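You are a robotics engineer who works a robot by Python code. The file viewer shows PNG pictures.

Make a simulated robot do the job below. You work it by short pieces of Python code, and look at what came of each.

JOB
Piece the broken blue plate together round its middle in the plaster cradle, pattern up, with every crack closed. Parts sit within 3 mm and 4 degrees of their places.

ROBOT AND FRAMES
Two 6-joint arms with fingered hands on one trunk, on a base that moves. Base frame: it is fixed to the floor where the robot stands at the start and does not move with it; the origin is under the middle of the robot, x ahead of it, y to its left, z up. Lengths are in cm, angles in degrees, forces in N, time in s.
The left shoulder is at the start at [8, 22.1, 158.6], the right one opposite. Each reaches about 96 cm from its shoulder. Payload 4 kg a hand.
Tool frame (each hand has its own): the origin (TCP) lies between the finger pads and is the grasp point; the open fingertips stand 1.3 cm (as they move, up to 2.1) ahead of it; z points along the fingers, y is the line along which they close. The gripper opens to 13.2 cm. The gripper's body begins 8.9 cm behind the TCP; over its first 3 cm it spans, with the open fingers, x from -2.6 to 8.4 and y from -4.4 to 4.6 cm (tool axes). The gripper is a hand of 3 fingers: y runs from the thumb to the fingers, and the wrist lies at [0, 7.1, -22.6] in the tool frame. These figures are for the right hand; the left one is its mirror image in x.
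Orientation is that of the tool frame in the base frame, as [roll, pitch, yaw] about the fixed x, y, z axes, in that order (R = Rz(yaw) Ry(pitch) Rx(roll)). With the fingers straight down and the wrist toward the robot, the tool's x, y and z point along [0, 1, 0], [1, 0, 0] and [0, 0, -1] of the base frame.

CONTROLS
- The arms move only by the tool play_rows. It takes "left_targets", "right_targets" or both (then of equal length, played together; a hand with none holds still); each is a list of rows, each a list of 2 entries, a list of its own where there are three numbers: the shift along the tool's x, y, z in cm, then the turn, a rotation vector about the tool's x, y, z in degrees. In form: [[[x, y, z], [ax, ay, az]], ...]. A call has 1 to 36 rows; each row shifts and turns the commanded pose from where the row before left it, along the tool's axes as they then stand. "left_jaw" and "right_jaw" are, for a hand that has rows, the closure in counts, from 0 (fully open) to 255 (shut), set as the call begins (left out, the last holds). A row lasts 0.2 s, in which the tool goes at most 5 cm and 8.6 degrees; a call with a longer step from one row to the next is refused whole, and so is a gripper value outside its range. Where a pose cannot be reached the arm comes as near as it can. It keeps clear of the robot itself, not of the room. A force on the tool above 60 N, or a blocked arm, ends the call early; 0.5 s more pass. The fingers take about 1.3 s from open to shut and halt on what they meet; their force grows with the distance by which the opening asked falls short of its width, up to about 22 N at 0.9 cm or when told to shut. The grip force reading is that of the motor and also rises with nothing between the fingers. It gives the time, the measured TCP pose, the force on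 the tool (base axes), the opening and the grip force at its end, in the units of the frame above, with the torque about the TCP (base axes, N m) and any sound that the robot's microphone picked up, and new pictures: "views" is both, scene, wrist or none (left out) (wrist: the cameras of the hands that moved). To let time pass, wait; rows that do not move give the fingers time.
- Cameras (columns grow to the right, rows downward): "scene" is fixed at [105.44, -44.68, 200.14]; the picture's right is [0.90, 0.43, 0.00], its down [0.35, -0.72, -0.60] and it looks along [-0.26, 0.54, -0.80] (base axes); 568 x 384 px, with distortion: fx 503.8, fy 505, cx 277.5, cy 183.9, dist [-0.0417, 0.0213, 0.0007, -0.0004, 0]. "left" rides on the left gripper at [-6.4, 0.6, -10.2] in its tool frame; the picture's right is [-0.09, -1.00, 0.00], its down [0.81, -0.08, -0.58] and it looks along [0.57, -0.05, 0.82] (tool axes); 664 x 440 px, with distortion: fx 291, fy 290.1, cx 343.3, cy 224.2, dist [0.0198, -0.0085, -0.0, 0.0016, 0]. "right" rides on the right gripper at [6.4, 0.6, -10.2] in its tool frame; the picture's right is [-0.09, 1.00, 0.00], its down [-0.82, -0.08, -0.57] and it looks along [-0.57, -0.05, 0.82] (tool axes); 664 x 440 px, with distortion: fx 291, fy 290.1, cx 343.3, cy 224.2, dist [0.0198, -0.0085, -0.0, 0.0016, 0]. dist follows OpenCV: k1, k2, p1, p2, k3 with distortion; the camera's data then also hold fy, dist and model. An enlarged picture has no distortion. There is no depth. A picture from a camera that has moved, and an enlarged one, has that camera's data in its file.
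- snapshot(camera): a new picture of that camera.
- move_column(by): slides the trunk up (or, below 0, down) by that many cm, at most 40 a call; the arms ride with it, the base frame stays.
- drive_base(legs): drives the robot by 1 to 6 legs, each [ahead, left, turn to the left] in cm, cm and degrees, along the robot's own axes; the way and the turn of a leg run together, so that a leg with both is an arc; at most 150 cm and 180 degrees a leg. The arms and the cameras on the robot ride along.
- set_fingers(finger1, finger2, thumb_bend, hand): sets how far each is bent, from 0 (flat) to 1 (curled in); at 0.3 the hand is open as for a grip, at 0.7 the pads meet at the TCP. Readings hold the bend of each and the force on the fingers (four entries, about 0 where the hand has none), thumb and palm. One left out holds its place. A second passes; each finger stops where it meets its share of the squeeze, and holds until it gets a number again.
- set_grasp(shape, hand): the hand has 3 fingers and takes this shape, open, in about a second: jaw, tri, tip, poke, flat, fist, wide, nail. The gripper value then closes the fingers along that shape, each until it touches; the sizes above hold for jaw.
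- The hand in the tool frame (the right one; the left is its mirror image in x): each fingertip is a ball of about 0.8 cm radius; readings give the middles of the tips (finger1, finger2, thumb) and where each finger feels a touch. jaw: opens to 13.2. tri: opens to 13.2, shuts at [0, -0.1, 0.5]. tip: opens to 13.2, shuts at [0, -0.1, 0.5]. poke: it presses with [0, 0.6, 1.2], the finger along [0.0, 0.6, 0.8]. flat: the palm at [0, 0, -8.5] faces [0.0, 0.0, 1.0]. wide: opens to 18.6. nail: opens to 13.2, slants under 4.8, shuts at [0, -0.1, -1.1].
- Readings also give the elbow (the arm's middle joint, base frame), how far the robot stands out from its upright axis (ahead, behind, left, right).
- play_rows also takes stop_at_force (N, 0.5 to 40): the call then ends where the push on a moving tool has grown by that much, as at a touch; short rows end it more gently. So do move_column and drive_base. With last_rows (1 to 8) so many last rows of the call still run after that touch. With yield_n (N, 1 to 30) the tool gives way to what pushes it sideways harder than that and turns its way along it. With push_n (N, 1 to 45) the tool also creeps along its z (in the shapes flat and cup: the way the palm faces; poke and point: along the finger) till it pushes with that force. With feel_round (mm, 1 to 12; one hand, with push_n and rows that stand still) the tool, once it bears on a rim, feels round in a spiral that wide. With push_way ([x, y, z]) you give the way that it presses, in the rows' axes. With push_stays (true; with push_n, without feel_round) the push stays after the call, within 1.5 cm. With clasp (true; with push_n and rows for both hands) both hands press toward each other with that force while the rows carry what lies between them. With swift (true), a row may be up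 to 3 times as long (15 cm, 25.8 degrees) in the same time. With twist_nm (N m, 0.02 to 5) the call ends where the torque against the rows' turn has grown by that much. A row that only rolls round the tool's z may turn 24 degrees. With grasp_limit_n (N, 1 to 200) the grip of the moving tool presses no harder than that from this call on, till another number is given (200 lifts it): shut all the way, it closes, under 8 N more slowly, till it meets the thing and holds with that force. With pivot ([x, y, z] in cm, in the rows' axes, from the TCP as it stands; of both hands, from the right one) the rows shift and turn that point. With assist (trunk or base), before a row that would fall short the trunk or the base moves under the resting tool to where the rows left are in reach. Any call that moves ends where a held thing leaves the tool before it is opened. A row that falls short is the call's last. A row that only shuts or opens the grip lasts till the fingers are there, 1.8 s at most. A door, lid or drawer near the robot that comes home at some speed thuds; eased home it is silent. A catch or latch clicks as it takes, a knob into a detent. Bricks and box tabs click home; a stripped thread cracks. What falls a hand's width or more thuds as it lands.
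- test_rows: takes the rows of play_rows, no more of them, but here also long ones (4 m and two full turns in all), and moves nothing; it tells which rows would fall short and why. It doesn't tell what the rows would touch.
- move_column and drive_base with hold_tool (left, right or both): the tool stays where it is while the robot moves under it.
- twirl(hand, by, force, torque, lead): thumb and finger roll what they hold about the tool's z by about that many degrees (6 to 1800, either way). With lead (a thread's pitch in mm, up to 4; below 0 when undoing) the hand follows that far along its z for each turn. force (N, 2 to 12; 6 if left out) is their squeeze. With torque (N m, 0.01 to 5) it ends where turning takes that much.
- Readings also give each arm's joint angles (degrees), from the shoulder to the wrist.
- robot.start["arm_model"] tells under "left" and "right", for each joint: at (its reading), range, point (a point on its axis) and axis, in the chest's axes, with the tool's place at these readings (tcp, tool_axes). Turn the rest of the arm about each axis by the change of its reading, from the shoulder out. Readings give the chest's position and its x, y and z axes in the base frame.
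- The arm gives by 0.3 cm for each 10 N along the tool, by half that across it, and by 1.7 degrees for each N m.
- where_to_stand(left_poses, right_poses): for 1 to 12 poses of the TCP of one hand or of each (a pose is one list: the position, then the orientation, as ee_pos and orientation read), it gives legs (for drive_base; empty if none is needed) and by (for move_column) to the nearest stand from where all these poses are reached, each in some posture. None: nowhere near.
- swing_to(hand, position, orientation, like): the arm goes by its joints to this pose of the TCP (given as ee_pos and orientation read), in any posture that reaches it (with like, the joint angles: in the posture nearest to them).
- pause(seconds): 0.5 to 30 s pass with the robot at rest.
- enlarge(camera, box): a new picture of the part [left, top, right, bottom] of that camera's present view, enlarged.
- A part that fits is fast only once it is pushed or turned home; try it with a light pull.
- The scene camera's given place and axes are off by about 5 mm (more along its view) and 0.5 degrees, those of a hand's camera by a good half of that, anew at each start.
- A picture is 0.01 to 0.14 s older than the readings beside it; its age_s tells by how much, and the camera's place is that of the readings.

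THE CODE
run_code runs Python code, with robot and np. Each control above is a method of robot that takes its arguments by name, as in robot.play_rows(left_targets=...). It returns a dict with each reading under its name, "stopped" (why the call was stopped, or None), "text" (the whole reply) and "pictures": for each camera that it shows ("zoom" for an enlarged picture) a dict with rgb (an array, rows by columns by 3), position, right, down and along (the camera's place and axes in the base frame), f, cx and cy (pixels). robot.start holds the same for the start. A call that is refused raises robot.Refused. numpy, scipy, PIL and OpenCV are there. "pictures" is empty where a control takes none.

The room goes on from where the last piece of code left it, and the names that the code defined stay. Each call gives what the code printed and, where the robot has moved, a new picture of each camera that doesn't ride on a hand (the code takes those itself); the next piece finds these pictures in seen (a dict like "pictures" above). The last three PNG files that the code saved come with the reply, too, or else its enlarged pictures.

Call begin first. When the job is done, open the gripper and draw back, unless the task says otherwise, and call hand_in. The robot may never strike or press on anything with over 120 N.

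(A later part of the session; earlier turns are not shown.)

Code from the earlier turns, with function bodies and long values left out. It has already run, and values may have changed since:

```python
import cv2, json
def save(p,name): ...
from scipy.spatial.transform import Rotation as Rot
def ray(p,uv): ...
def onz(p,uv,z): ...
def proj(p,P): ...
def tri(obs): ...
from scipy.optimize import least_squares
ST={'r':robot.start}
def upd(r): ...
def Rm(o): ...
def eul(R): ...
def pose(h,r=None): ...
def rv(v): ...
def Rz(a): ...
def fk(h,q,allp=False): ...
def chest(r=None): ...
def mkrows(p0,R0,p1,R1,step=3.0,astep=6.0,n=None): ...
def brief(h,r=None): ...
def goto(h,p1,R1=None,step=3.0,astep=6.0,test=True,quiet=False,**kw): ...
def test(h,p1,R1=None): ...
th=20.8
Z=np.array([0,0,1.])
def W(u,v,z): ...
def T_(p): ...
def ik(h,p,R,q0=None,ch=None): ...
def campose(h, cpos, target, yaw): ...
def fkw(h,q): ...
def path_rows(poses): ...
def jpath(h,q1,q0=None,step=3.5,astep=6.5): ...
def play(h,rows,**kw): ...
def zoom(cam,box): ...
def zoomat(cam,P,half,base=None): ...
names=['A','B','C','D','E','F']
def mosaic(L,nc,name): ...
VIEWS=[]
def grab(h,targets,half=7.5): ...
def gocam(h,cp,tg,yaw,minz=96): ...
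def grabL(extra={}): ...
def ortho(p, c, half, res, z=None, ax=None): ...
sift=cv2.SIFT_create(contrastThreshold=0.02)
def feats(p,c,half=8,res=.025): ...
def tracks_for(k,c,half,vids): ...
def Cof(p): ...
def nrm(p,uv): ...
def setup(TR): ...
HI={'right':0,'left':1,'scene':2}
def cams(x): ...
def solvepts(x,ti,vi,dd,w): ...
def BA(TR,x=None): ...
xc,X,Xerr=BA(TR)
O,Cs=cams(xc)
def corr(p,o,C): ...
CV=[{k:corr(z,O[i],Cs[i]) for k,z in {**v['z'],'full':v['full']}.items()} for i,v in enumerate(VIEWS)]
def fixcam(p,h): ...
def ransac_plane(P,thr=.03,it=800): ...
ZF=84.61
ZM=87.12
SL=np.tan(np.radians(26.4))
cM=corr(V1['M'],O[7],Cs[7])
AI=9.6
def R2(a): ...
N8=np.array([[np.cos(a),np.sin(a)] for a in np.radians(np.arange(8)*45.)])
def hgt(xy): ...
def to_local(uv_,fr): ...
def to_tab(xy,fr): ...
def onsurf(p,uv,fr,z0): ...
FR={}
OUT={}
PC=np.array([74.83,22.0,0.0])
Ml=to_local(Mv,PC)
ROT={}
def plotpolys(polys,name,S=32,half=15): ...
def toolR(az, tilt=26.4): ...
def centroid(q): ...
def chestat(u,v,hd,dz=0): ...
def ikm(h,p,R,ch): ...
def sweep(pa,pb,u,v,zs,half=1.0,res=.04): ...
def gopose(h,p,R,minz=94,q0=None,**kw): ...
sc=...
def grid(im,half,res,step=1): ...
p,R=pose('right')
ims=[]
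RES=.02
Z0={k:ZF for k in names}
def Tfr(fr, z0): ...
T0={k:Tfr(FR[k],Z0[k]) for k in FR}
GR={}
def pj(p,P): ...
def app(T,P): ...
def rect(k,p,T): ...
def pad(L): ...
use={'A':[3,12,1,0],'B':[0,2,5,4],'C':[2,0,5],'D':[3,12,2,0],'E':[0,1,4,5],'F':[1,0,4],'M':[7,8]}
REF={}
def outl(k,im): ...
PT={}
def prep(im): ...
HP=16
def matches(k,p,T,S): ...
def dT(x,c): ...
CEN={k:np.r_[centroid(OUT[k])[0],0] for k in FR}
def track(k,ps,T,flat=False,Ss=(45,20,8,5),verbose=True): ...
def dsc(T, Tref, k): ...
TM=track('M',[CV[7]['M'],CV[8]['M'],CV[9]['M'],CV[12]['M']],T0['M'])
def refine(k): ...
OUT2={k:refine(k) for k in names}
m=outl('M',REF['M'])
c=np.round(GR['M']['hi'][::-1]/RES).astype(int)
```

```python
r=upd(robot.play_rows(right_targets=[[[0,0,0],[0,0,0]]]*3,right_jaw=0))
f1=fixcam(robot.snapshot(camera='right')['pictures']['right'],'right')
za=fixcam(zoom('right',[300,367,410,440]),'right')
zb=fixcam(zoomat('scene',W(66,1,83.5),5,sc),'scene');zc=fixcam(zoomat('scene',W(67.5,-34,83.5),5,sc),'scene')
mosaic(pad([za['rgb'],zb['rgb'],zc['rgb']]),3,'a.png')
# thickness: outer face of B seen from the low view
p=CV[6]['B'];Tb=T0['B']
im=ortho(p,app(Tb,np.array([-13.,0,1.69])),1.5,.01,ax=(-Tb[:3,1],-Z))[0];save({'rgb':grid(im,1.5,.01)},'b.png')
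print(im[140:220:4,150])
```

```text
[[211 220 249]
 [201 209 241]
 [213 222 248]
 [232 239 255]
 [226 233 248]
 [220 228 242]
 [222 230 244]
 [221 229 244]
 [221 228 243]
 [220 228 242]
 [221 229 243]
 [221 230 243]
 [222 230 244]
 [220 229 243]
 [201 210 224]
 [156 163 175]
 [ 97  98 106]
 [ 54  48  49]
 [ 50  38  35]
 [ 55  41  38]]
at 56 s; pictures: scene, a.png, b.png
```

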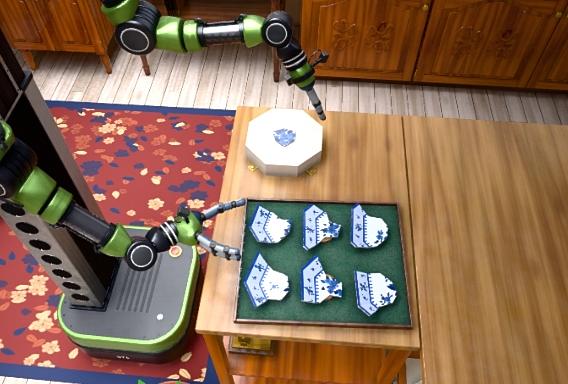

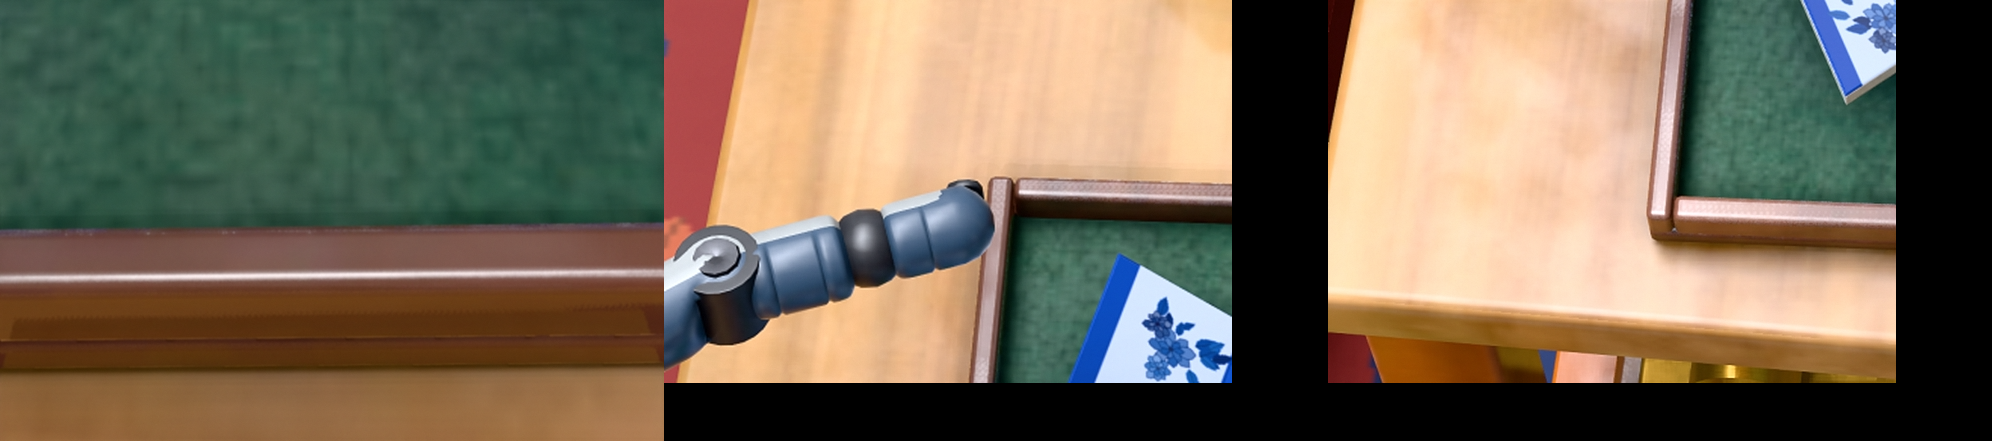

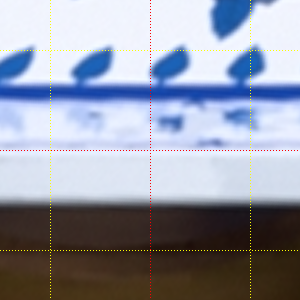

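```python
b0=onz(zb,[(436,220)],82.85)[0]
for z in np.arange(83.4,84.5,.2): print(round(z,1),proj(zb,b0*[1,1,0]+[0,0,z]),T_(onz(za,[(332,226)],z)),T_(onz(zb,[(350,200),(326,200)],z))[:,0],T_(onz(zc,[(350,195),(323,195)],z))[:,:2].ravel())
```

```text
83.4 [[435.108 208.087]] [[ 67.183 -17.219  83.4  ]] [66.357 65.729] [ 67.997 -33.739  67.285 -33.801]
83.6 [[434.783 203.737]] [[ 67.082 -17.226  83.6  ]] [66.385 65.758] [ 68.022 -33.817  67.311 -33.878]
83.8 [[434.456 199.377]] [[ 66.98  -17.233  83.8  ]] [66.414 65.787] [ 68.047 -33.894  67.338 -33.955]
84.0 [[434.129 195.006]] [[ 66.878 -17.239  84.   ]] [66.442 65.817] [ 68.073 -33.972  67.364 -34.033]
84.2 [[433.801 190.626]] [[ 66.777 -17.246  84.2  ]] [66.47  65.846] [ 68.098 -34.049  67.391 -34.11 ]
84.4 [[433.473 186.236]] [[ 66.675 -17.252  84.4  ]] [66.498 65.875] [ 68.124 -34.127  67.418 -34.187]
at 56 s; pictures: none, as the robot has not moved
```

```python
def toT(p,R): T=np.eye(4);T[:3,:3]=R;T[:3,3]=p;return T
def toolT(h): return toT(*pose(h))
SLd=26.4;RB=.85;TB=.615
def graspT(k,side,lat,tau=46,ac=12.15,gap=.15,back=0,tc=np.array([0,-2.33,.42])):
    # tool pose in the shard's frame; thumb ball 'gap' under the rim, 'back' cm out along the slope
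    n=np.r_[N8[side//45],0];t=np.array([-n[1],n[0],0]);s=np.radians(SLd);ta=np.radians(tau)
    up=-n*np.sin(s)+Z*np.cos(s);outw=n*np.cos(s)+Z*np.sin(s)
    c=n*ac+t*lat+Z*((ac-AI)*SL-.5)-up*(RB+gap)+outw*back
    z=-n*np.cos(ta)-Z*np.sin(ta);y=-n*np.sin(ta)+Z*np.cos(ta);R=np.stack([np.cross(y,z),y,z],1)
    return toT(c-R@tc,R)
def goT(h,T,**kw): return goto(h,T[:3,3],T[:3,:3],**kw)
def look(h,k,T,half=6.5,flat=False,**kw):
    full=fixcam(robot.snapshot(camera=h)['pictures'][h],h)
    G=app(T,np.c_[OUT[k],hgt(OUT[k])]);uv=proj(full,G);H,Wd=full['rgb'].shape[:2]
    lo=uv.min(0)-8;hi=uv.max(0)+8;c=(lo+hi)/2;hw=max((hi-lo)[0]/2,(hi-lo)[1]/2*Wd/H,Wd/12);hh=hw*H/Wd
    hw=min(hw,Wd/2);hh=min(hh,H/2);c=np.clip(c,[hw,hh],[Wd-hw,H-hh])
    z=fixcam(zoom(h,[c[0]-hw,c[1]-hh,c[0]+hw,c[1]+hh]),h)
    return track(k,z,T,flat=flat,**kw),z,full
r=upd(robot.set_fingers(finger1=.58,finger2=.58,thumb_bend=TB,hand='right'));print(r['right_fingertips'])
GS={'A':(180,3.0)}
Tp=T0['A']@graspT('A',*GS['A'],back=4);Tp[2,3]+=8
q,e,m=ik('right',Tp[:3,3],Tp[:3,:3]);print(q,e,m,T_(Tp[:3,3]))
ps,rows=jpath('right',q);print(T_([p for p,_ in ps]).T)
print(test('right',Tp[:3,3],Tp[:3,:3])['text'])
```

```text
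[[1.19, 3.88, 0.9], [-1.22, 3.91, 0.88], [-0.04, -2.63, 0.63]]
[-29.586  -3.862   0.     94.171  -2.664 -87.402  41.063] 1.7643599741035623e-12 27.59799712840747 [66.835 -6.94  96.179]
[[ 66.512  66.676  66.585  66.274  65.786  65.168  64.469  63.74   63.03   62.387  61.852  61.461  61.242  61.214  61.386  61.756  62.313  63.034  63.888
   64.837  65.837  66.837]
 [-17.076 -14.237 -11.547  -9.051  -6.792  -4.803  -3.112  -1.735  -0.682   0.047   0.464   0.584   0.434   0.046  -0.544  -1.295  -2.166  -3.116  -4.103
   -5.091  -6.047  -6.944]
 [ 97.363  97.451  97.365  97.112  96.703  96.156  95.494  94.745  93.943  93.125  92.33   91.602  90.984  90.518  90.246  90.204  90.426  90.939  91.763
   92.91   94.385  96.181]]
every row is in reach
right fingertips at the last pose, as now bent (base frame): [[68.0, 18.7, 98.2], [68.4, 16.4, 98.3], [63.3, 16.7, 94.0]]
at 57 s; pictures: scene
```

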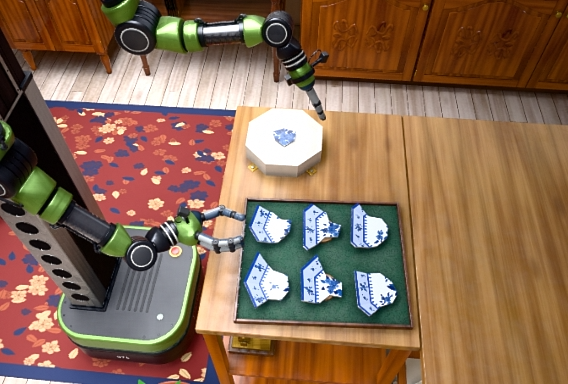

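```python
r=goT('right',Tp);print(r['right_fingertips'],r['right_bend'])
T,z,full=look('right','A',T0['A']);print(dsc(T,T0['A'],'A'))
mosaic(pad([z['rgb'],full['rgb']]),2,'a.png')
```

```text
right t 61.0 pos [64.77, 16.85, 96.21] ori [136.1, 0.3, 99.2] F [0.5, 0.2, -0.8] M [0.01, 0.01, 0.0] w 3.98 gf 0.0 ff [0.0, 0.0, 0.1, 0.1, 0.1, 0.0] q [-29.7, -4.9, 0.0, 94.9, -2.8, -87.2, 41.1] stopped None
   err [-0.174 -0.396  0.031] [-0.312  0.051  0.016]
[[1.24, 2.92, 0.51], [-1.24, 2.94, 0.5], [-0.04, -2.41, 0.36]] [0.57, 0.57, 0.61]
A inl 89/91 med 0.007
[-0.128  0.097 -0.04   0.139  0.273  0.035]
at 61 s; pictures: scene, a.png
```

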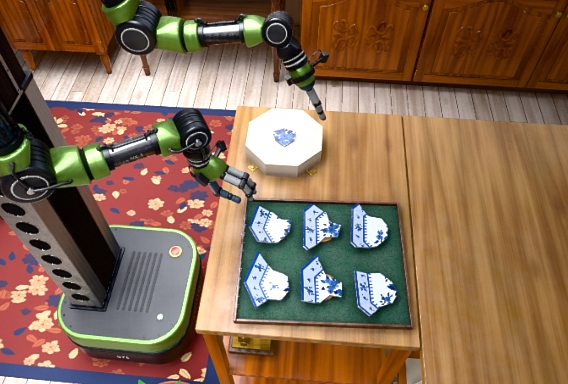

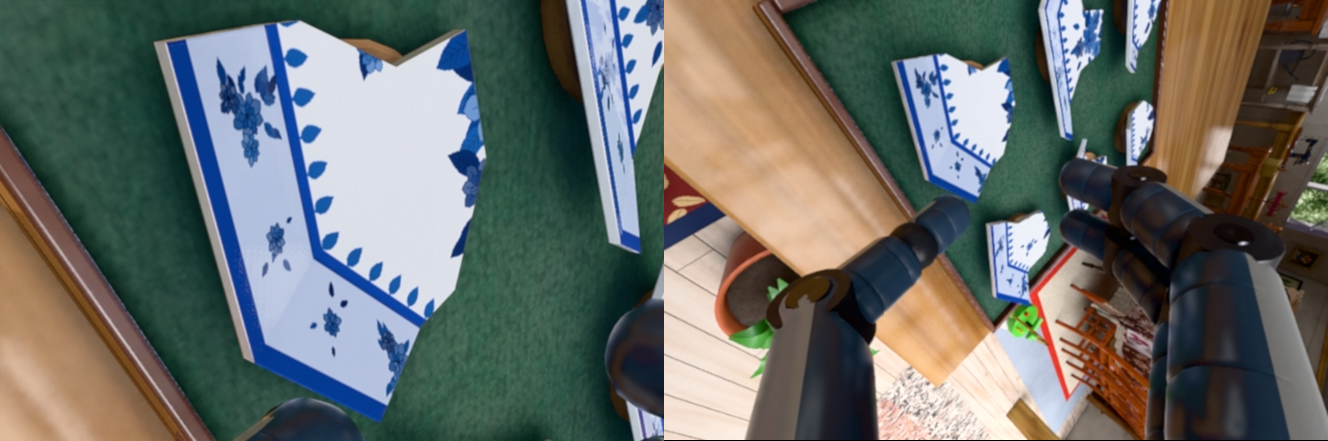

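```python
TC=np.array([0,-2.4,.38])
TA=T
r=goT('right',TA@graspT('A',*GS['A'],back=3.0,gap=.3,tc=TC),step=1.5,stop_at_force=4)
TA,z,full=look('right','A',TA);print(dsc(TA,T0['A'],'A'))
r=goT('right',TA@graspT('A',*GS['A'],back=1.5,gap=.25,tc=TC),step=.5,stop_at_force=4)
TA,z,full=look('right','A',TA);print(dsc(TA,T0['A'],'A'))
def tipdraw(h,p):
    im=p['rgb'].copy();Tt=toolT(h)
    for t in ST['r'][h+'_fingertips']:
        P=app(Tt,np.array(t));uv=pj(p,P[None])[0];d=np.linalg.norm(P-p['position'])
        cv2.circle(im,(int(uv[0]),int(uv[1])),int(p['f']*.85/d),(255,0,0),1)
    return im
def sz(P,half=7): return fixcam(zoomat('scene',P,half,sc),'scene')
s=sz(pose('right')[0])
mosaic(pad([tipdraw('right',z),full['rgb'],tipdraw('right',s)]),3,'a.png')
```

```text
right t 64.9 pos [65.73, 17.61, 87.64] ori [136.3, -0.2, 99.2] F [-0.7, 0.4, 0.4] M [-0.01, 0.01, -0.03] w 3.98 gf 0.1 ff [0.0, 0.0, 0.0, 0.0, 0.0, 0.1] q [-28.9, 0.1, 0.0, 74.8, -2.4, -71.8, 41.0] stopped None
   err [0.028 0.179 0.031] [ 0.117  0.023 -0.019]
A inl 79/84 med 0.010
[-0.226  0.043 -0.159  0.002  0.232  0.033]
right t 66.0 pos [67.06, 17.58, 86.87] ori [136.3, 0.3, 99.2] F [0.5, -0.6, 1.3] M [0.02, 0.02, 0.02] w 3.98 gf 0.0 ff [0.1, 0.1, 0.0, 0.0, 0.0, 0.1] q [-27.7, 2.0, 0.0, 71.2, -2.8, -70.4, 39.9] stopped None
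   err [0.089 0.01  0.015] [-0.263  0.03  -0.017]
A inl 84/89 med 0.010
[-0.13   0.033 -0.202 -0.022  0.195  0.003]
at 66 s; pictures: scene, a.png
```

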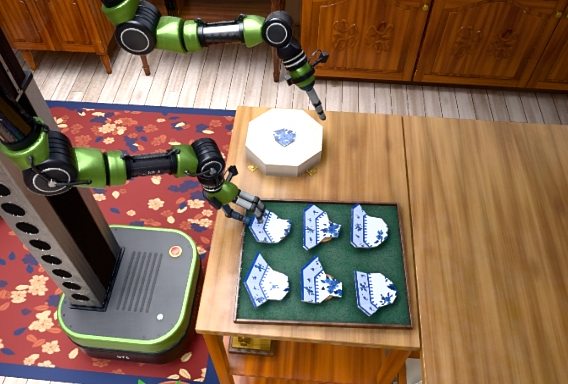

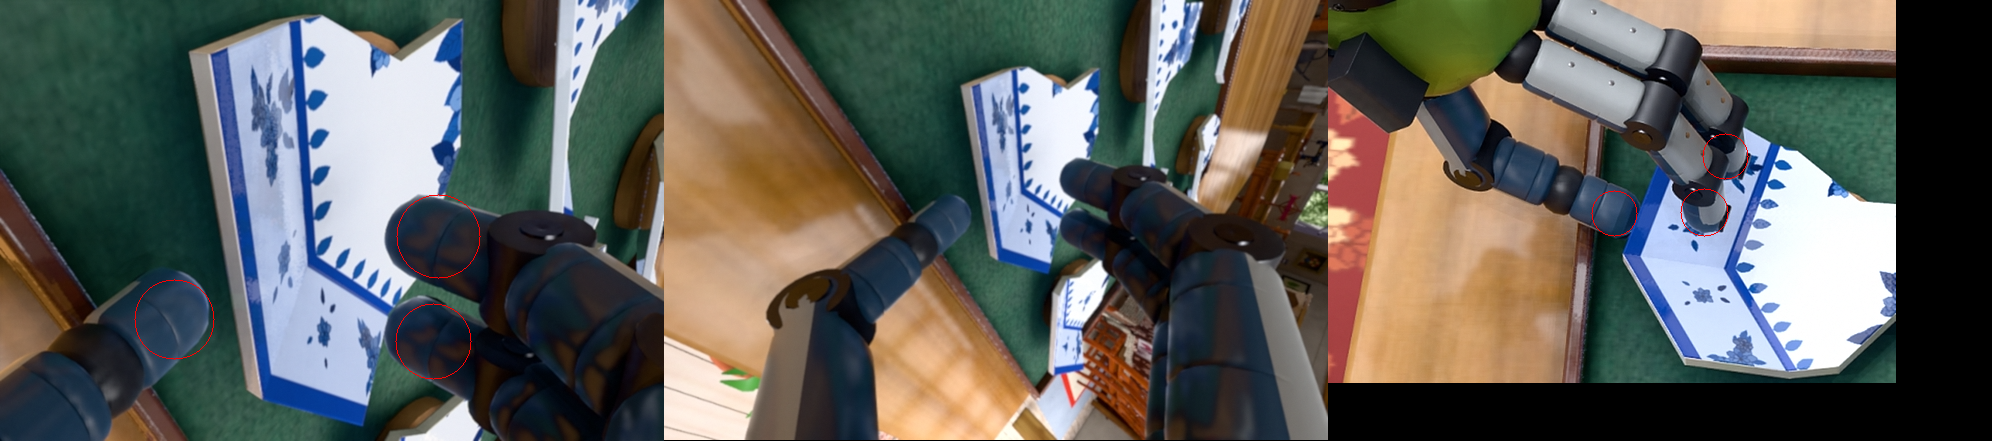

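```python
def camT(p): return toT(np.array(p['position']),Cof(p))
def eT(e): return toT(e[:3],rv(e[3:]))
OBS=[(v['h'],camT(v['full']),toT(O[i],Cs[i])) for i,v in enumerate(VIEWS) if v['h']!='scene']
def addobs(h,z,Tmeas,Tlay):
    Tc=camT(z);OBS.append((h,Tc@np.linalg.inv(eT(xc[HI[h]*6:][:6])),Tlay@np.linalg.inv(Tmeas)@Tc))
addobs('right',z,TA,T0['A'])
for tau,az,bk,up in ((46,0,4,3),(30,0,4,5),(60,0,3,5),(46,25,3,5)):
    Tp=T0['A']@graspT('A',*GS['A'],tau=tau,back=bk,tc=TC);Tp[2,3]+=up;Tp[:3,:3]=Rz(az)@Tp[:3,:3]
    if up==3: goT('right',TA@graspT('A',*GS['A'],back=3.2,gap=.3,tc=TC),step=1,quiet=True)
    goT('right',Tp,quiet=True)
    T,z,full=look('right','A',T0['A']);print(dsc(T,T0['A'],'A'));addobs('right',z,T,T0['A'])
def calib():
    c0=W(80,0,85)
    def f(x):
        L=dT(x[12:],c0);out=[]
        for h,Traw,Tl in OBS:
            A=Traw@eT(x[HI[h]*6:][:6]);B=L@Tl;d=np.array([0,0,12.])
            out+=[(app(A,d)-app(B,d))/.08,np.degrees(Rot.from_matrix(A[:3,:3]@B[:3,:3].T).as_rotvec())/.1]
        return np.r_[np.concatenate(out),x[:12]/.3]
    s=least_squares(f,np.r_[xc[:12],np.zeros(6)],loss='soft_l1');print(s.x.reshape(-1,6),'rms',np.sqrt(np.mean(s.fun**2)));return s
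s=calib();print(xc[:12])
```

```text
A inl 89/91 med 0.008
[-0.111  0.059 -0.084 -0.079  0.24  -0.062]
A inl 82/87 med 0.008
[-0.039  0.086 -0.011  0.054 -0.071 -0.006]
A inl 89/91 med 0.007
[-0.17  -0.031 -0.113  0.07   0.596 -0.011]
A inl 81/82 med 0.006
[-0.173  0.092 -0.001  0.144 -0.096  0.271]
[[ 0.089 -0.278  0.524  0.144 -0.11   0.314]
 [-0.33  -0.026 -0.234 -0.032 -0.077  0.136]
 [-0.033 -0.057 -0.035 -0.012  0.05  -0.031]] rms 0.8999350759395015
[ 0.037 -0.326  0.488  0.17  -0.123  0.272 -0.368 -0.044 -0.262  0.013 -0.063  0.111]
at 72 s; pictures: scene, 167_zoom.png, 170_zoom.png, 173_zoom.png
```

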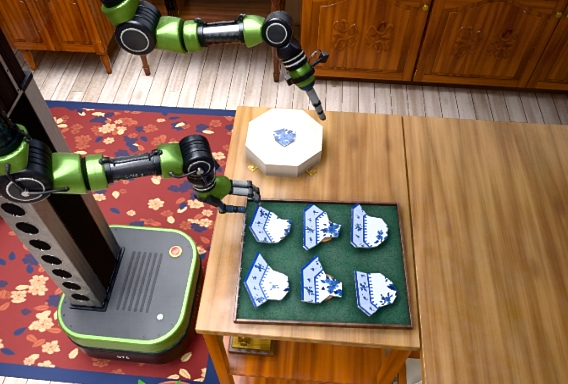

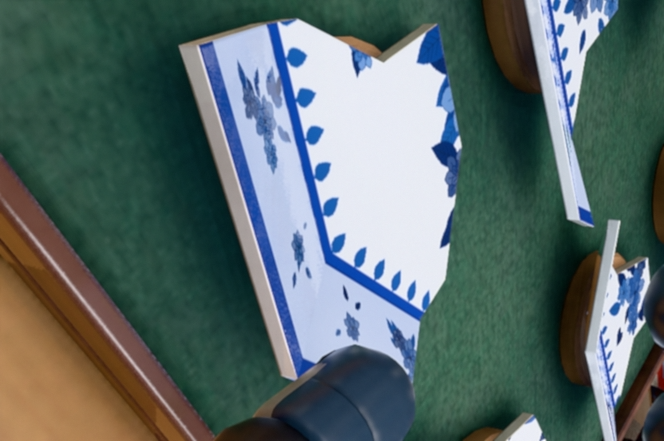

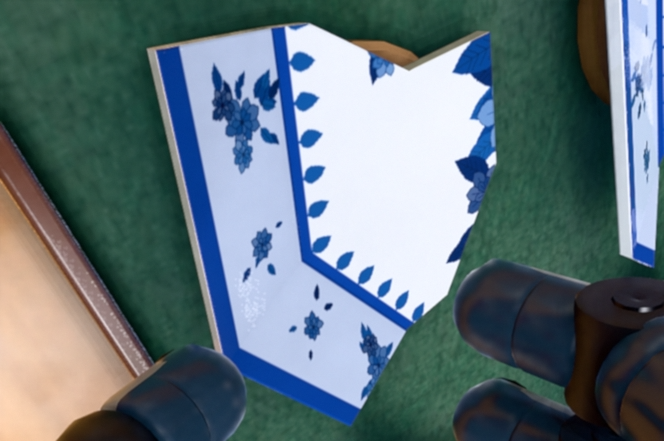

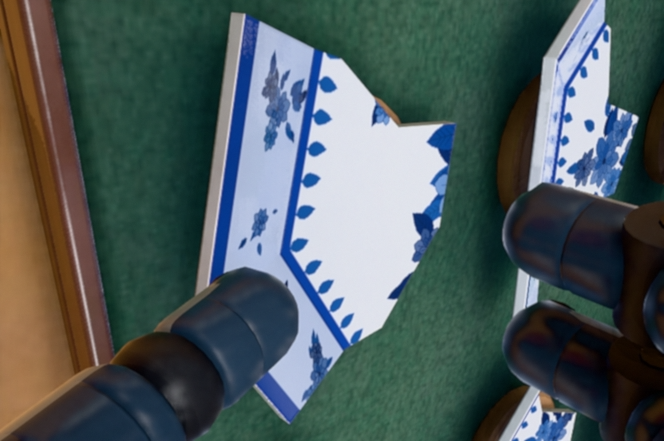

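```python
xc[:12]=s.x[:12]
Tp=T0['A']@graspT('A',*GS['A'],back=3.2,gap=.3,tc=TC);Tq=Tp.copy();Tq[2,3]+=3
goT('right',Tq,quiet=True);goT('right',Tp,step=1,stop_at_force=4)
TA,z,full=look('right','A',T0['A']);print(dsc(TA,T0['A'],'A'))
TA=T0['A']@dT(np.zeros(6),CEN['A']);TA[:3,3]+=W(-.1,0,-.1)
r=goT('right',TA@graspT('A',*GS['A'],back=1.5,gap=.2,tc=TC),step=.5,stop_at_force=3)
r=goT('right',TA@graspT('A',*GS['A'],back=0,gap=.15,tc=TC),step=.3,stop_at_force=3)
T,z,full=look('right','A',TA);print(dsc(T,T0['A'],'A'))
def tipsin(h,k,T,side):
    n=np.r_[N8[side//45],0];t=np.array([-n[1],n[0],0]);out=[]
    for tp in ST['r'][h+'_fingertips']:
        P=app(np.linalg.inv(T)@toolT(h),np.array(tp));a=P@n;d=(P[2]-((a-AI)*SL-.25))*np.cos(np.radians(SLd))
        out.append([a+d*np.sin(np.radians(SLd)),P@t,d])
    print('tips (apothem of foot, lateral, normal dist from mid-plane)',np.round(out,2).tolist())
tipsin('right','A',T,180)
s=sz(pose('right')[0])
mosaic(pad([tipdraw('right',z),full['rgb'],tipdraw('right',s)]),3,'a.png')
```

```text
right t 75.5 pos [65.8, 17.37, 87.76] ori [136.1, 0.1, 99.3] F [-0.3, 0.2, -0.1] M [0.02, 0.0, -0.01] w 3.98 gf 0.3 ff [0.0, 0.0, 0.1, 0.0, 0.0, 0.0] q [-28.9, -0.4, 0.0, 75.5, -2.8, -72.1, 41.1] stopped None
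   err [0.137 0.008 0.051] [-0.115  0.083  0.116]
A inl 79/84 med 0.010
[-0.092  0.053 -0.219 -0.089  0.169 -0.052]
right t 76.8 pos [67.01, 17.61, 86.9] ori [136.1, 0.0, 99.4] F [-0.4, -0.2, 1.1] M [-0.01, -0.03, 0.01] w 3.98 gf 0.1 ff [0.0, 0.0, 0.0, 0.1, 0.0, 0.0] q [-27.7, 1.8, 0.0, 71.5, -2.8, -70.2, 40.0] stopped None
   err [-0.106  0.033 -0.043] [-0.016  0.099  0.216]
right t 78.5 pos [68.55, 17.72, 86.22] ori [135.6, 0.0, 98.7] F [0.5, 0.2, -0.1] M [-0.01, 0.05, 0.01] w 3.98 gf 0.1 ff [0.0, 0.1, 0.0, 0.0, 0.0, 0.0] q [-26.3, 4.0, 0.0, 67.8, -2.9, -68.2, 39.2] stopped None
   err [ 0.086 -0.075 -0.101] [ 0.062 -0.395 -0.484]
A inl 86/88 med 0.011
[-0.045  0.057 -0.036  0.066  0.167  0.008]
tips (apothem of foot, lateral, normal dist from mid-plane) [[10.27, 1.93, 3.62], [10.29, 4.41, 3.63], [11.96, 3.18, -1.38]]
at 78 s; pictures: scene, a.png
```

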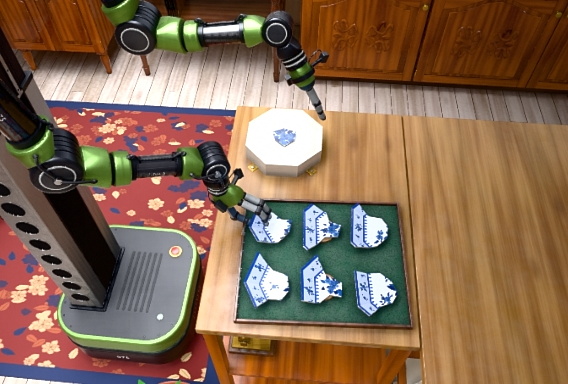

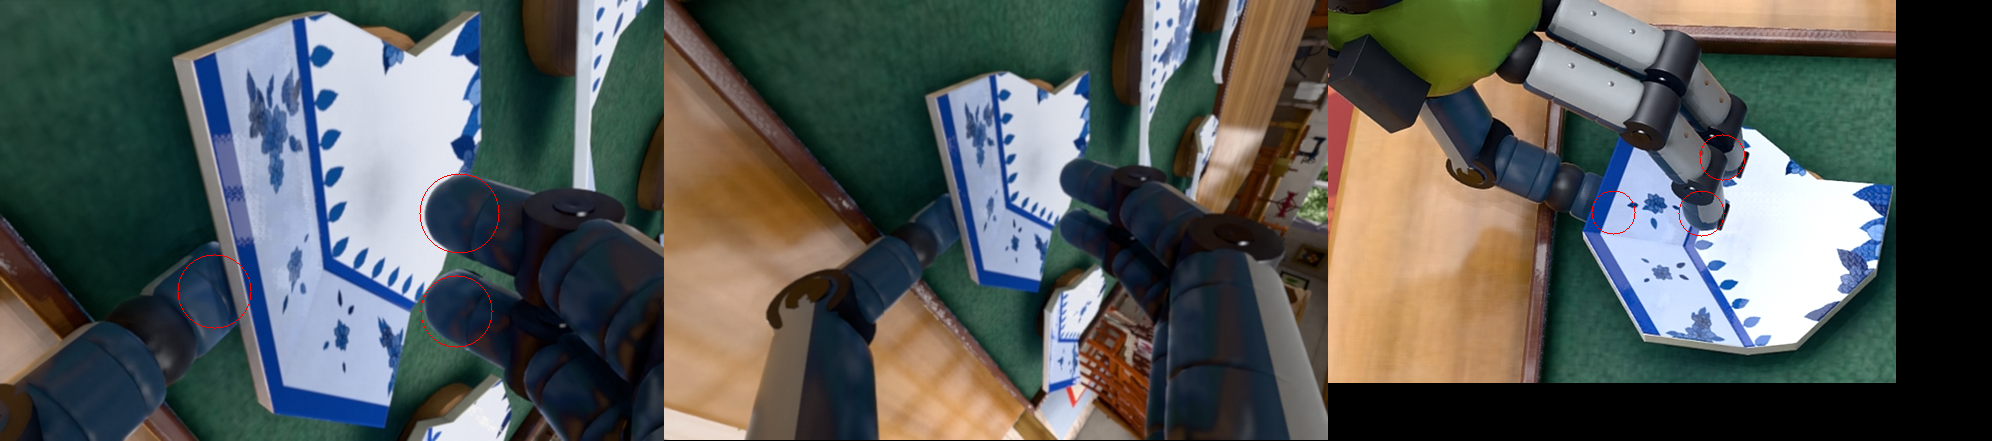

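```python
for h in ('right','left'):
  for i in range(2):
    r=robot.snapshot(camera=h);print([k for k in r if 'ee_pos' in k])
    if h+'_ee_pos' in r:
        print(r[h+'_ee_pos'],r[h+'_orientation']);print(np.linalg.inv(toT(*pose(h,r)))@camT(r['pictures'][h]))
    else: print(r['text'],camT(r['pictures'][h]))
r=upd(robot.play_rows(right_targets=[[[0,0,0],[0,0,0]]],left_targets=[[[0,0,0],[0,0,0]]],views='wrist'));brief('right')
for h in ('right','left'): print(np.linalg.inv(toT(*pose(h,r)))@camT(r['pictures'][h]))
```

```text
[]
taken [[ 0.718 -0.327  0.615 60.95 ]
 [ 0.016 -0.875 -0.484 23.15 ]
 [ 0.696  0.358 -0.623 93.96 ]
 [ 0.     0.     0.     1.   ]]
[]
taken [[ 0.718 -0.327  0.615 60.95 ]
 [ 0.016 -0.875 -0.484 23.15 ]
 [ 0.696  0.358 -0.623 93.96 ]
 [ 0.     0.     0.     1.   ]]
[]
taken [[  0.85   -0.469  -0.239  70.2  ]
 [ -0.512  -0.842  -0.17   52.47 ]
 [ -0.122   0.267  -0.956 113.97 ]
 [  0.      0.      0.      1.   ]]
[]
taken [[  0.85   -0.469  -0.239  70.2  ]
 [ -0.512  -0.842  -0.17   52.47 ]
 [ -0.122   0.267  -0.956 113.97 ]
 [  0.      0.      0.      1.   ]]
right t 78.7 pos [68.53, 17.68, 86.23] ori [135.7, 0.0, 98.7] F [0.2, 0.6, -0.4] M [-0.04, -0.02, -0.01] w 3.98 gf 0.0 ff [0.0, 0.1, 0.0, 0.1, 0.0, 0.0] q [-26.3, 3.9, 0.0, 67.9, -2.9, -68.3, 39.2] stopped None
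[[ -0.093  -0.815  -0.572   6.525]
 [  0.996  -0.076  -0.053   0.625]
 [ -0.001  -0.574   0.819 -10.205]
 [  0.      0.      0.      1.   ]]
[[ -0.088   0.815   0.573  -6.443]
 [ -0.996  -0.072  -0.052   0.6  ]
 [ -0.001  -0.575   0.818 -10.217]
 [  0.      0.      0.      1.   ]]
at 79 s; pictures: scene
```

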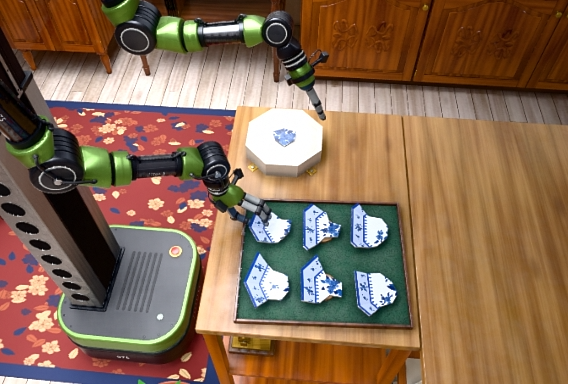

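```python
Rr=np.array([[-.091,-.815,-.572],[.996,-.074,-.052],[0,-.575,.818]]);u_,s_,vt=np.linalg.svd(Rr);Rr=u_@vt
Rl=np.diag([-1,1,1])@Rr@np.diag([-1,1,1])
MT={'right':toT([6.44,.59,-10.2],Rr),'left':toT([-6.44,.59,-10.2],Rl)}
def toolC(h,p): return camT(p)@np.linalg.inv(MT[h]@eT(xc[HI[h]*6:][:6]))
def rel(h,Tnow,Tgoal,step=1.,astep=4.,n=None,quiet=False,**kw):
    rows=mkrows(Tnow[:3,3],Tnow[:3,:3],Tgoal[:3,3],Tgoal[:3,:3],step,astep,n)
    r=play(h,rows,**kw)
    if not quiet: brief(h)
    return r
def tipsin(h,k,T,side,Tt):
    n=np.r_[N8[side//45],0];t=np.array([-n[1],n[0],0]);out=[]
    for tp in ST['r'][h+'_fingertips']:
        P=app(np.linalg.inv(T)@Tt,np.array(tp));a=P@n;d=(P[2]-((a-AI)*SL-.25))*np.cos(np.radians(SLd))
        out.append([a+d*np.sin(np.radians(SLd)),P@t,d])
    print('tips (apothem, lateral, dist)',np.round(out,2).tolist());return np.array(out)
def tipdraw(h,p,Tt=None):
    im=p['rgb'].copy()
    if Tt is None: Tt=toolC(h,p)
    for t in ST['r'][h+'_fingertips']:
        P=app(Tt,np.array(t));uv=pj(p,P[None])[0];d=np.linalg.norm(P-p['position'])
        cv2.circle(im,(int(uv[0]),int(uv[1])),int(p['f']*.85/d),(255,0,0),1)
    return im
T,z,full=look('right','A',TA);tipsin('right','A',T,180,toolC('right',z))
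r=upd(robot.set_fingers(finger1=.72,finger2=.72,hand='right'));print(r['right_fingertips'],r['right_bend'],r['right_finger forces'])
T,z,full=look('right','A',TA);tipsin('right','A',T,180,toolC('right',z));print(dsc(T,T0['A'],'A'))
save({'rgb':tipdraw('right',z)},'a.png')
```

```text
A inl 86/88 med 0.010
tips (apothem, lateral, dist) [[10.26, 1.9, 3.67], [10.28, 4.38, 3.68], [11.96, 3.13, -1.33]]
[[1.1, 0.48, 0.35], [-1.23, 0.48, 0.25], [-0.04, -2.41, 0.36]] [0.72, 0.72, 0.61] [0.0, 0.1, 0.1, 0.1, 0.1, 0.0]
A inl 49/54 med 0.008
tips (apothem, lateral, dist) [[11.15, 2.02, 1.42], [11.25, 4.35, 1.44], [12.0, 3.14, -1.32]]
[-0.045  0.061 -0.074  0.054  0.065 -0.019]
at 80 s; pictures: scene, a.png
```

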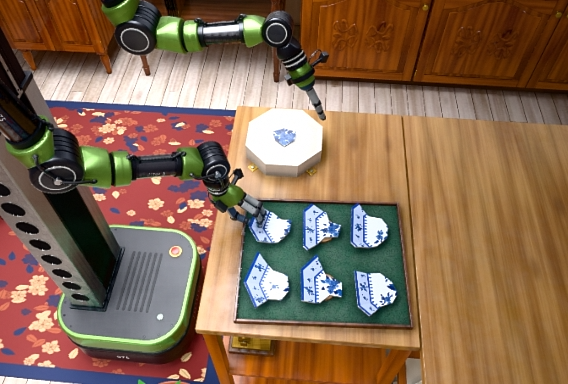

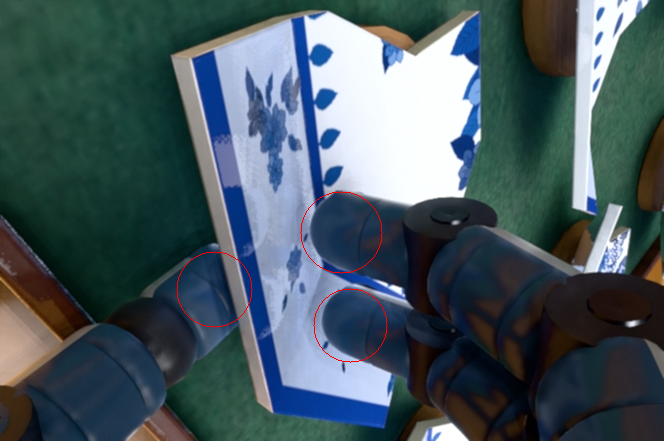

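```python
Tt=toolC('right',z);G=T@graspT('A',180,2.95,gap=0.0,ac=12.1,tc=TC)
print(T_(G[:3,3]-Tt[:3,3]))
rel('right',Tt,G,step=.15)
T,z,full=look('right','A',T);tipsin('right','A',T,180,toolC('right',z));print(dsc(T,T0['A'],'A'))
r=upd(robot.set_fingers(finger1=.82,finger2=.82,hand='right'));print(r['text'])
T,z,full=look('right','A',T);tipsin('right','A',T,180,toolC('right',z));print(dsc(T,T0['A'],'A'))
save({'rgb':tipdraw('right',z)},'a.png')
```

```text
[0.13  0.143 0.218]
right t 80.7 pos [68.52, 17.83, 86.42] ori [136.2, 0.1, 99.3] F [-0.1, -0.5, -0.4] M [0.02, 0.02, -0.02] w 1.6 gf 0.8 ff [0.0, 0.0, 0.0, 0.0, 0.5, 0.1] q [-26.2, 4.2, 0.0, 68.0, -2.7, -69.2, 38.5] stopped None
A inl 49/53 med 0.007
tips (apothem, lateral, dist) [[11.17, 1.88, 1.54], [11.26, 4.21, 1.58], [12.04, 3.02, -1.18]]
[ 0.012 -0.044 -0.037  0.054  0.041 -0.127]
t: 82.1
left_ee_pos: [67.55, 51.1, 102.22]
left_orientation: [170.8, 18.7, -128.8]
left_contact_force: [0.1, -0.8, 0.4]
left_mean force: [0.0, -0.17, 0.01]
left_moment: [0.02, 0.01, 0.0]
left_grip_width: 13.19
left_grip_force: 0.0
left_shape: jaw
left_bend: [0.3, 0.3, 0.3]
left_finger forces: [0.1, 0.0, 0.1, 0.1, 0.1, 0.0]
left_fingertips: [[-1.16, 7.44, 0.5], [1.19, 7.39, 0.49], [-0.04, -7.5, 0.41]]
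left_joint angles: [1.3, 13.7, 0.0, 84.7, 19.7, -68.5, 111.5]
left_elbow: [28.23, 34.69, 123.18]
right_ee_pos: [68.51, 17.82, 86.43]
right_orientation: [136.2, 0.1, 99.3]
right_contact_force: [-0.9, 0.1, -0.3]
right_mean force: [0.26, -0.18, -0.18]
right_moment: [-0.01, 0.03, 0.02]
right_grip_width: 1.15
right_grip_force: 5.5
right_shape: fingers
right_bend: [0.83, 0.83, 0.62]
right_finger forces: [2.5, 2.5, 0.1, 0.0, 5.8, 0.0]
right_fingertips: [[1.2, -1.2, -1.29], [-1.23, -1.16, -1.41], [-0.02, -2.48, 0.62]]
right_touch: [[1.11, -1.79, -0.67], [-1.15, -1.75, -0.65], [0.05, -1.98, -0.05]]
right_joint angles: [-26.2, 4.2, 0.0, 68.0, -2.6, -69.3, 38.5]
right_elbow: [36.23, -6.9, 121.32]
trunk travel left (down, up): [-83.8, 0.2]
robot x, y, heading: [16.73, 6.26, 20.5]
stands out: [69.0, 29.0, 32.2, 31.6]
chest position: [16.96, 6.4, 158.98]
chest axes: [[0.936, 0.3521, -0.0022], [-0.3521, 0.936, -0.0004], [0.0019, 0.0011, 1.0]]
A inl 48/50 med 0.008
tips (apothem, lateral, dist) [[12.91, 1.78, 0.94], [13.01, 4.21, 1.03], [11.85, 3.01, -1.02]]
[-0.142  0.012  0.025 -0.779 -4.836  0.209]
at 82 s; pictures: scene, a.png
```

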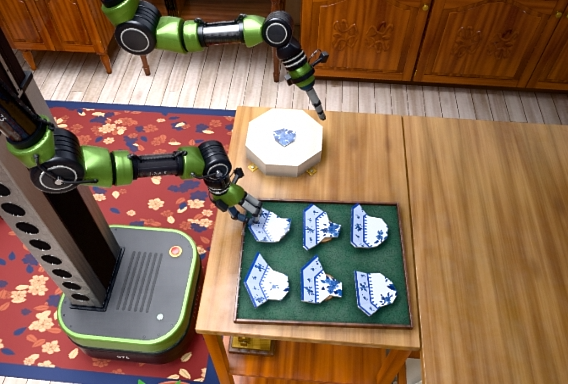

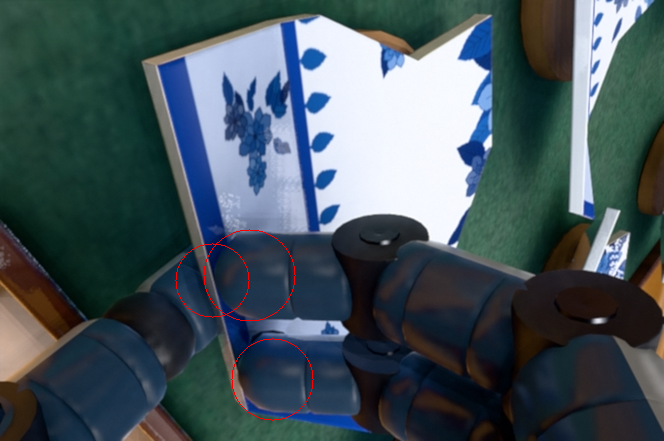

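```python
for f in (.80,.775,.75,.68):
    r=upd(robot.set_fingers(finger1=f,finger2=f,hand='right'));print(r['right_fingertips'],r['right_bend'],r['right_finger forces'])
    T,z,full=look('right','A',T);tipsin('right','A',T,180,toolC('right',z));print(dsc(T,T0['A'],'A'))
save({'rgb':tipdraw('right',z)},'a.png')
```

```text
[[1.18, -1.17, -1.26], [-1.2, -1.21, -1.29], [0.02, -2.5, 0.86]] [0.82, 0.83, 0.65] [5.1, 2.2, 0.1, 0.0, 7.2, 0.1]
A inl 50/51 med 0.007
tips (apothem, lateral, dist) [[13.12, 1.76, 0.88], [13.23, 4.14, 0.84], [11.94, 2.95, -1.23]]
[ 0.209  0.027  0.059 -0.865 -5.4    1.605]
[[1.21, -0.5, -0.49], [-1.23, -0.67, -0.54], [-0.06, -2.4, 0.39]] [0.78, 0.78, 0.6] [0.3, 0.0, 0.1, 0.0, 0.0, 0.0]
A track failed
Traceback (most recent call last):
  File "code33", line 4, in <module>
    T,z,full=look('right','A',T);tipsin('right','A',T,180,toolC('right',z));print(dsc(T,T0['A'],'A'))
                                 ~~~~~~^^^^^^^^^^^^^^^^^^^^^^^^^^^^^^^^^^^^
  File "code31", line 14, in tipsin
    P=app(np.linalg.inv(T)@Tt,np.array(tp));a=P@n;d=(P[2]-((a-AI)*SL-.25))*np.cos(np.radians(SLd))
          ~~~~~~~~~~~~~^^^
numpy.linalg.LinAlgError: 0-dimensional array given. Array must be at least two-dimensional
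at 85 s; pictures: scene, 206_zoom.png, 209_zoom.png
```

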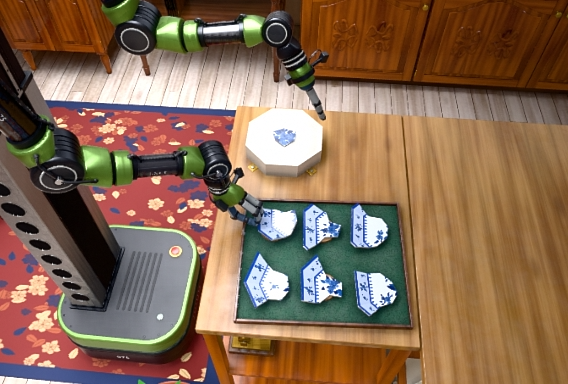

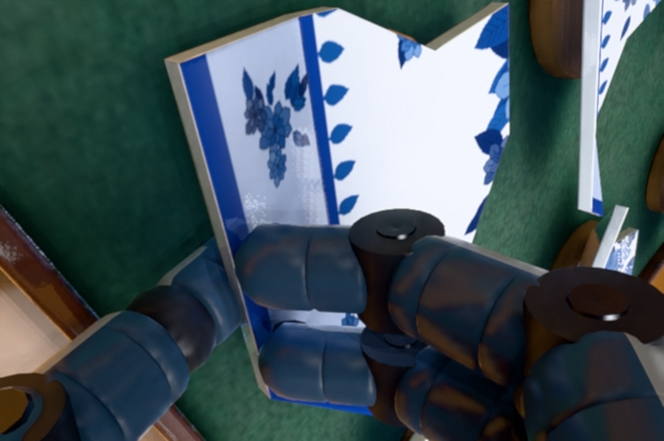

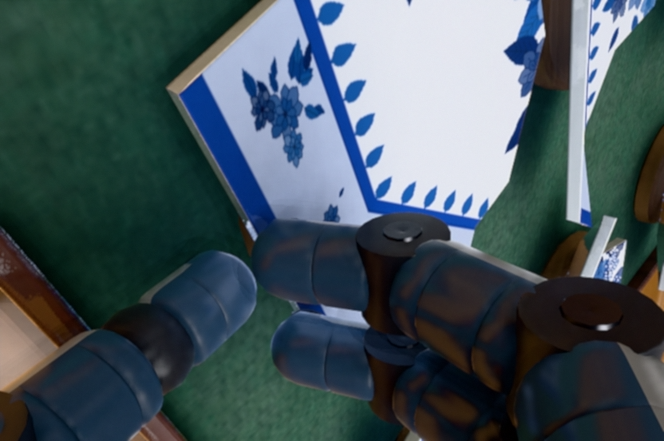

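```python
s=sz(W(75,-8,85),8)
SF={}
for k in FR:
    kp,de=sift.detectAndCompute(REF[k][...,0],cv2.erode(GR[k]['m'],np.ones((9,9),np.uint8)));SF[k]=(np.array([q.pt for q in kp]),de)
def find(k,p,c,z0,half=10):
    # coarse level pose from an orthophoto round c
    c=np.array([c[0],c[1],z0]);im,_=ortho(p,c,half,RES);kp,de=sift.detectAndCompute(im[...,0],None)
    ms=[m for m,n in cv2.BFMatcher().knnMatch(SF[k][1],de,k=2) if m.distance<.8*n.distance]
    a=GR[k]['hi']-RES*SF[k][0][[m.queryIdx for m in ms]][:,::-1]
    b=T_(c)[:2]-RES*(np.array([kp[m.trainIdx].pt for m in ms])[:,::-1]-(im.shape[0]-1)/2)
    M,inl=cv2.estimateAffinePartial2D(a.astype(np.float32),b.astype(np.float32),ransacReprojThreshold=.4)
    ang=np.degrees(np.arctan2(M[1,0],M[0,0]));m=inl[:,0]>0;t=b[m].mean(0)-R2(ang)@a[m].mean(0)
    print('find',m.sum(),len(ms),np.hypot(*M[:,0]));return Tfr([t[0],t[1],ang],z0)
T=find('A',s,W(75,-8,85),ZF);T=track('A',s,T);print(dsc(T,T0['A'],'A'))
T2,z,full=look('right','A',T);print(dsc(T2,T0['A'],'A'));tipsin('right','A',T2,180,toolC('right',z))
mosaic(pad([s['rgb'],z['rgb']]),2,'a.png')
```

```text
find 58 100 0.9907242474556804
A inl 71/83 med 0.010
[  1.95    1.039   0.24   -0.425 -10.171  18.356]
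A inl 68/71 med 0.005
[  1.936   0.975   0.133  -0.303 -10.281  18.282]
tips (apothem, lateral, dist) [[13.29, 1.51, 1.07], [14.06, 3.78, 0.74], [13.77, 2.48, -1.11]]
at 85 s; pictures: a.png
```

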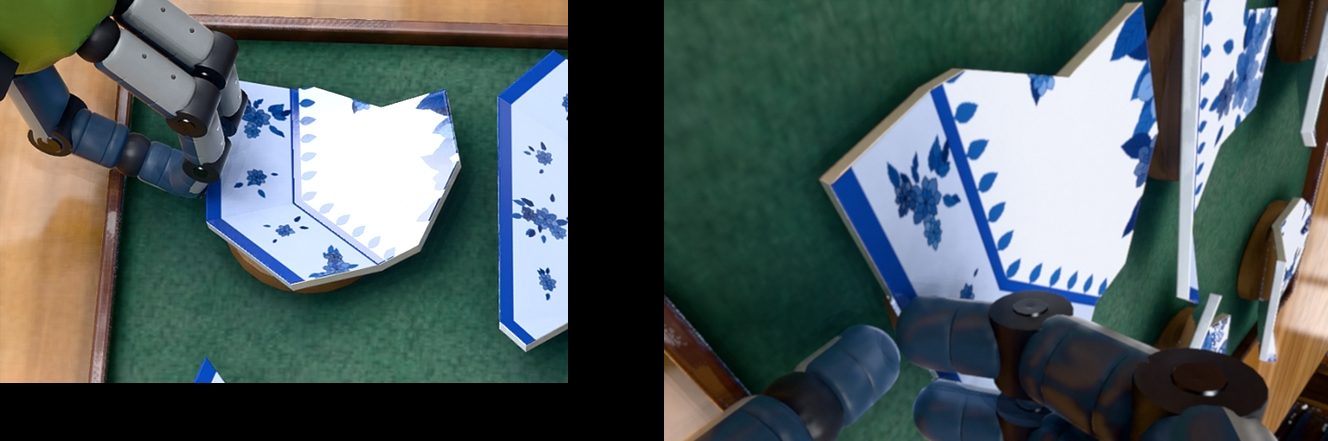

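```python
Tt=toolC('right',z);G=Tt.copy();G[:3,3]+=W(-.25,0,.9)
rel('right',Tt,G,step=.1)
T,z,full=look('right','A',T2);print(dsc(T,T0['A'],'A'));tipsin('right','A',T,180,toolC('right',z))
Tt=toolC('right',z);G=Tt.copy();G[:3,3]+=W(-2.5,0,1.2)
rel('right',Tt,G,step=.4)
T,z,full=look('right','A',T);print(dsc(T,T0['A'],'A'));tipsin('right','A',T,180,toolC('right',z))
s=sz(W(75,-8,85),8)
mosaic(pad([s['rgb'],z['rgb']]),2,'a.png')
```

```text
right t 87.1 pos [68.36, 17.68, 87.38] ori [136.2, 0.1, 99.3] F [-0.1, 0.6, 0.2] M [0.0, 0.0, -0.02] w 1.02 gf 0.0 ff [0.0, 0.0, 0.1, 0.0, 0.0, 0.1] q [-26.3, 3.2, 0.0, 70.7, -2.6, -70.9, 38.5] stopped None
A inl 69/71 med 0.007
[ 2.069  0.996 -0.042  0.133  0.139 17.305]
tips (apothem, lateral, dist) [[13.92, 1.71, 0.94], [14.55, 3.94, 0.39], [14.19, 2.64, -1.46]]
right t 89.1 pos [65.94, 16.76, 88.69] ori [136.2, 0.1, 99.3] F [-1.0, 0.2, 0.3] M [0.03, -0.02, 0.02] w 0.96 gf 0.1 ff [0.0, 0.0, 0.0, 0.0, 0.0, 0.1] q [-28.0, -1.1, 0.0, 77.9, -2.7, -73.9, 40.1] stopped None
A inl 82/87 med 0.011
[ 2.019  1.066  0.061 -0.086  0.159 17.308]
tips (apothem, lateral, dist) [[16.43, 1.53, 0.89], [17.03, 3.74, 0.43], [16.66, 2.44, -1.42]]
at 89 s; pictures: scene, a.png
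```

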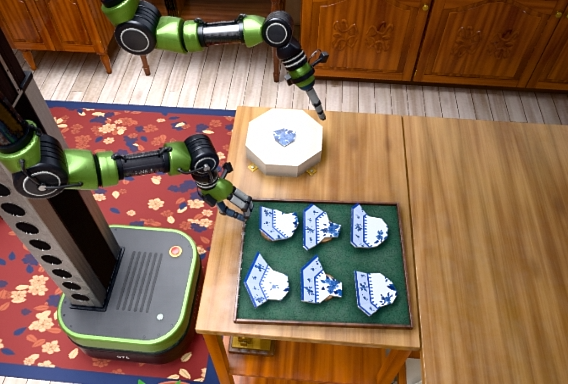

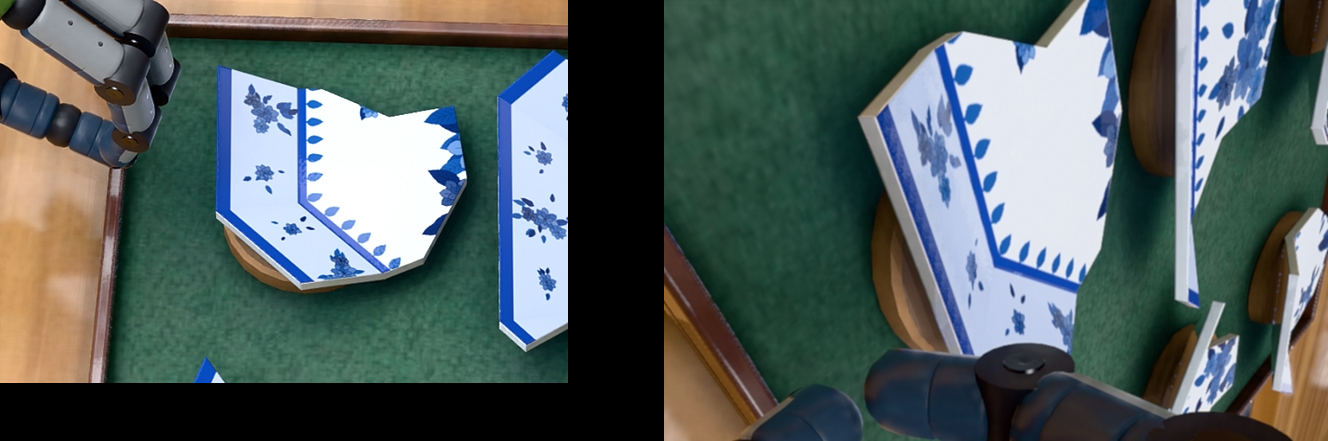

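```python
TA=T.copy()
o1=ortho(z,W(74,-8,82.85),7,.02)[0];o2=ortho(s,W(74,-8,82.85),7,.02)[0];o3=ortho(s,W(74,-8,84.1),7,.02)[0]
mosaic([grid(o,7,.02) for o in (o1,o2,o3)],3,'a.png')
print(T_(app(TA,CEN['A'])),T_(app(T0['A'],CEN['A'])))
```

```text
[75.252 -7.236 84.671] [73.233 -8.302 84.61 ]
at 89 s; pictures: none, as the robot has not moved
```

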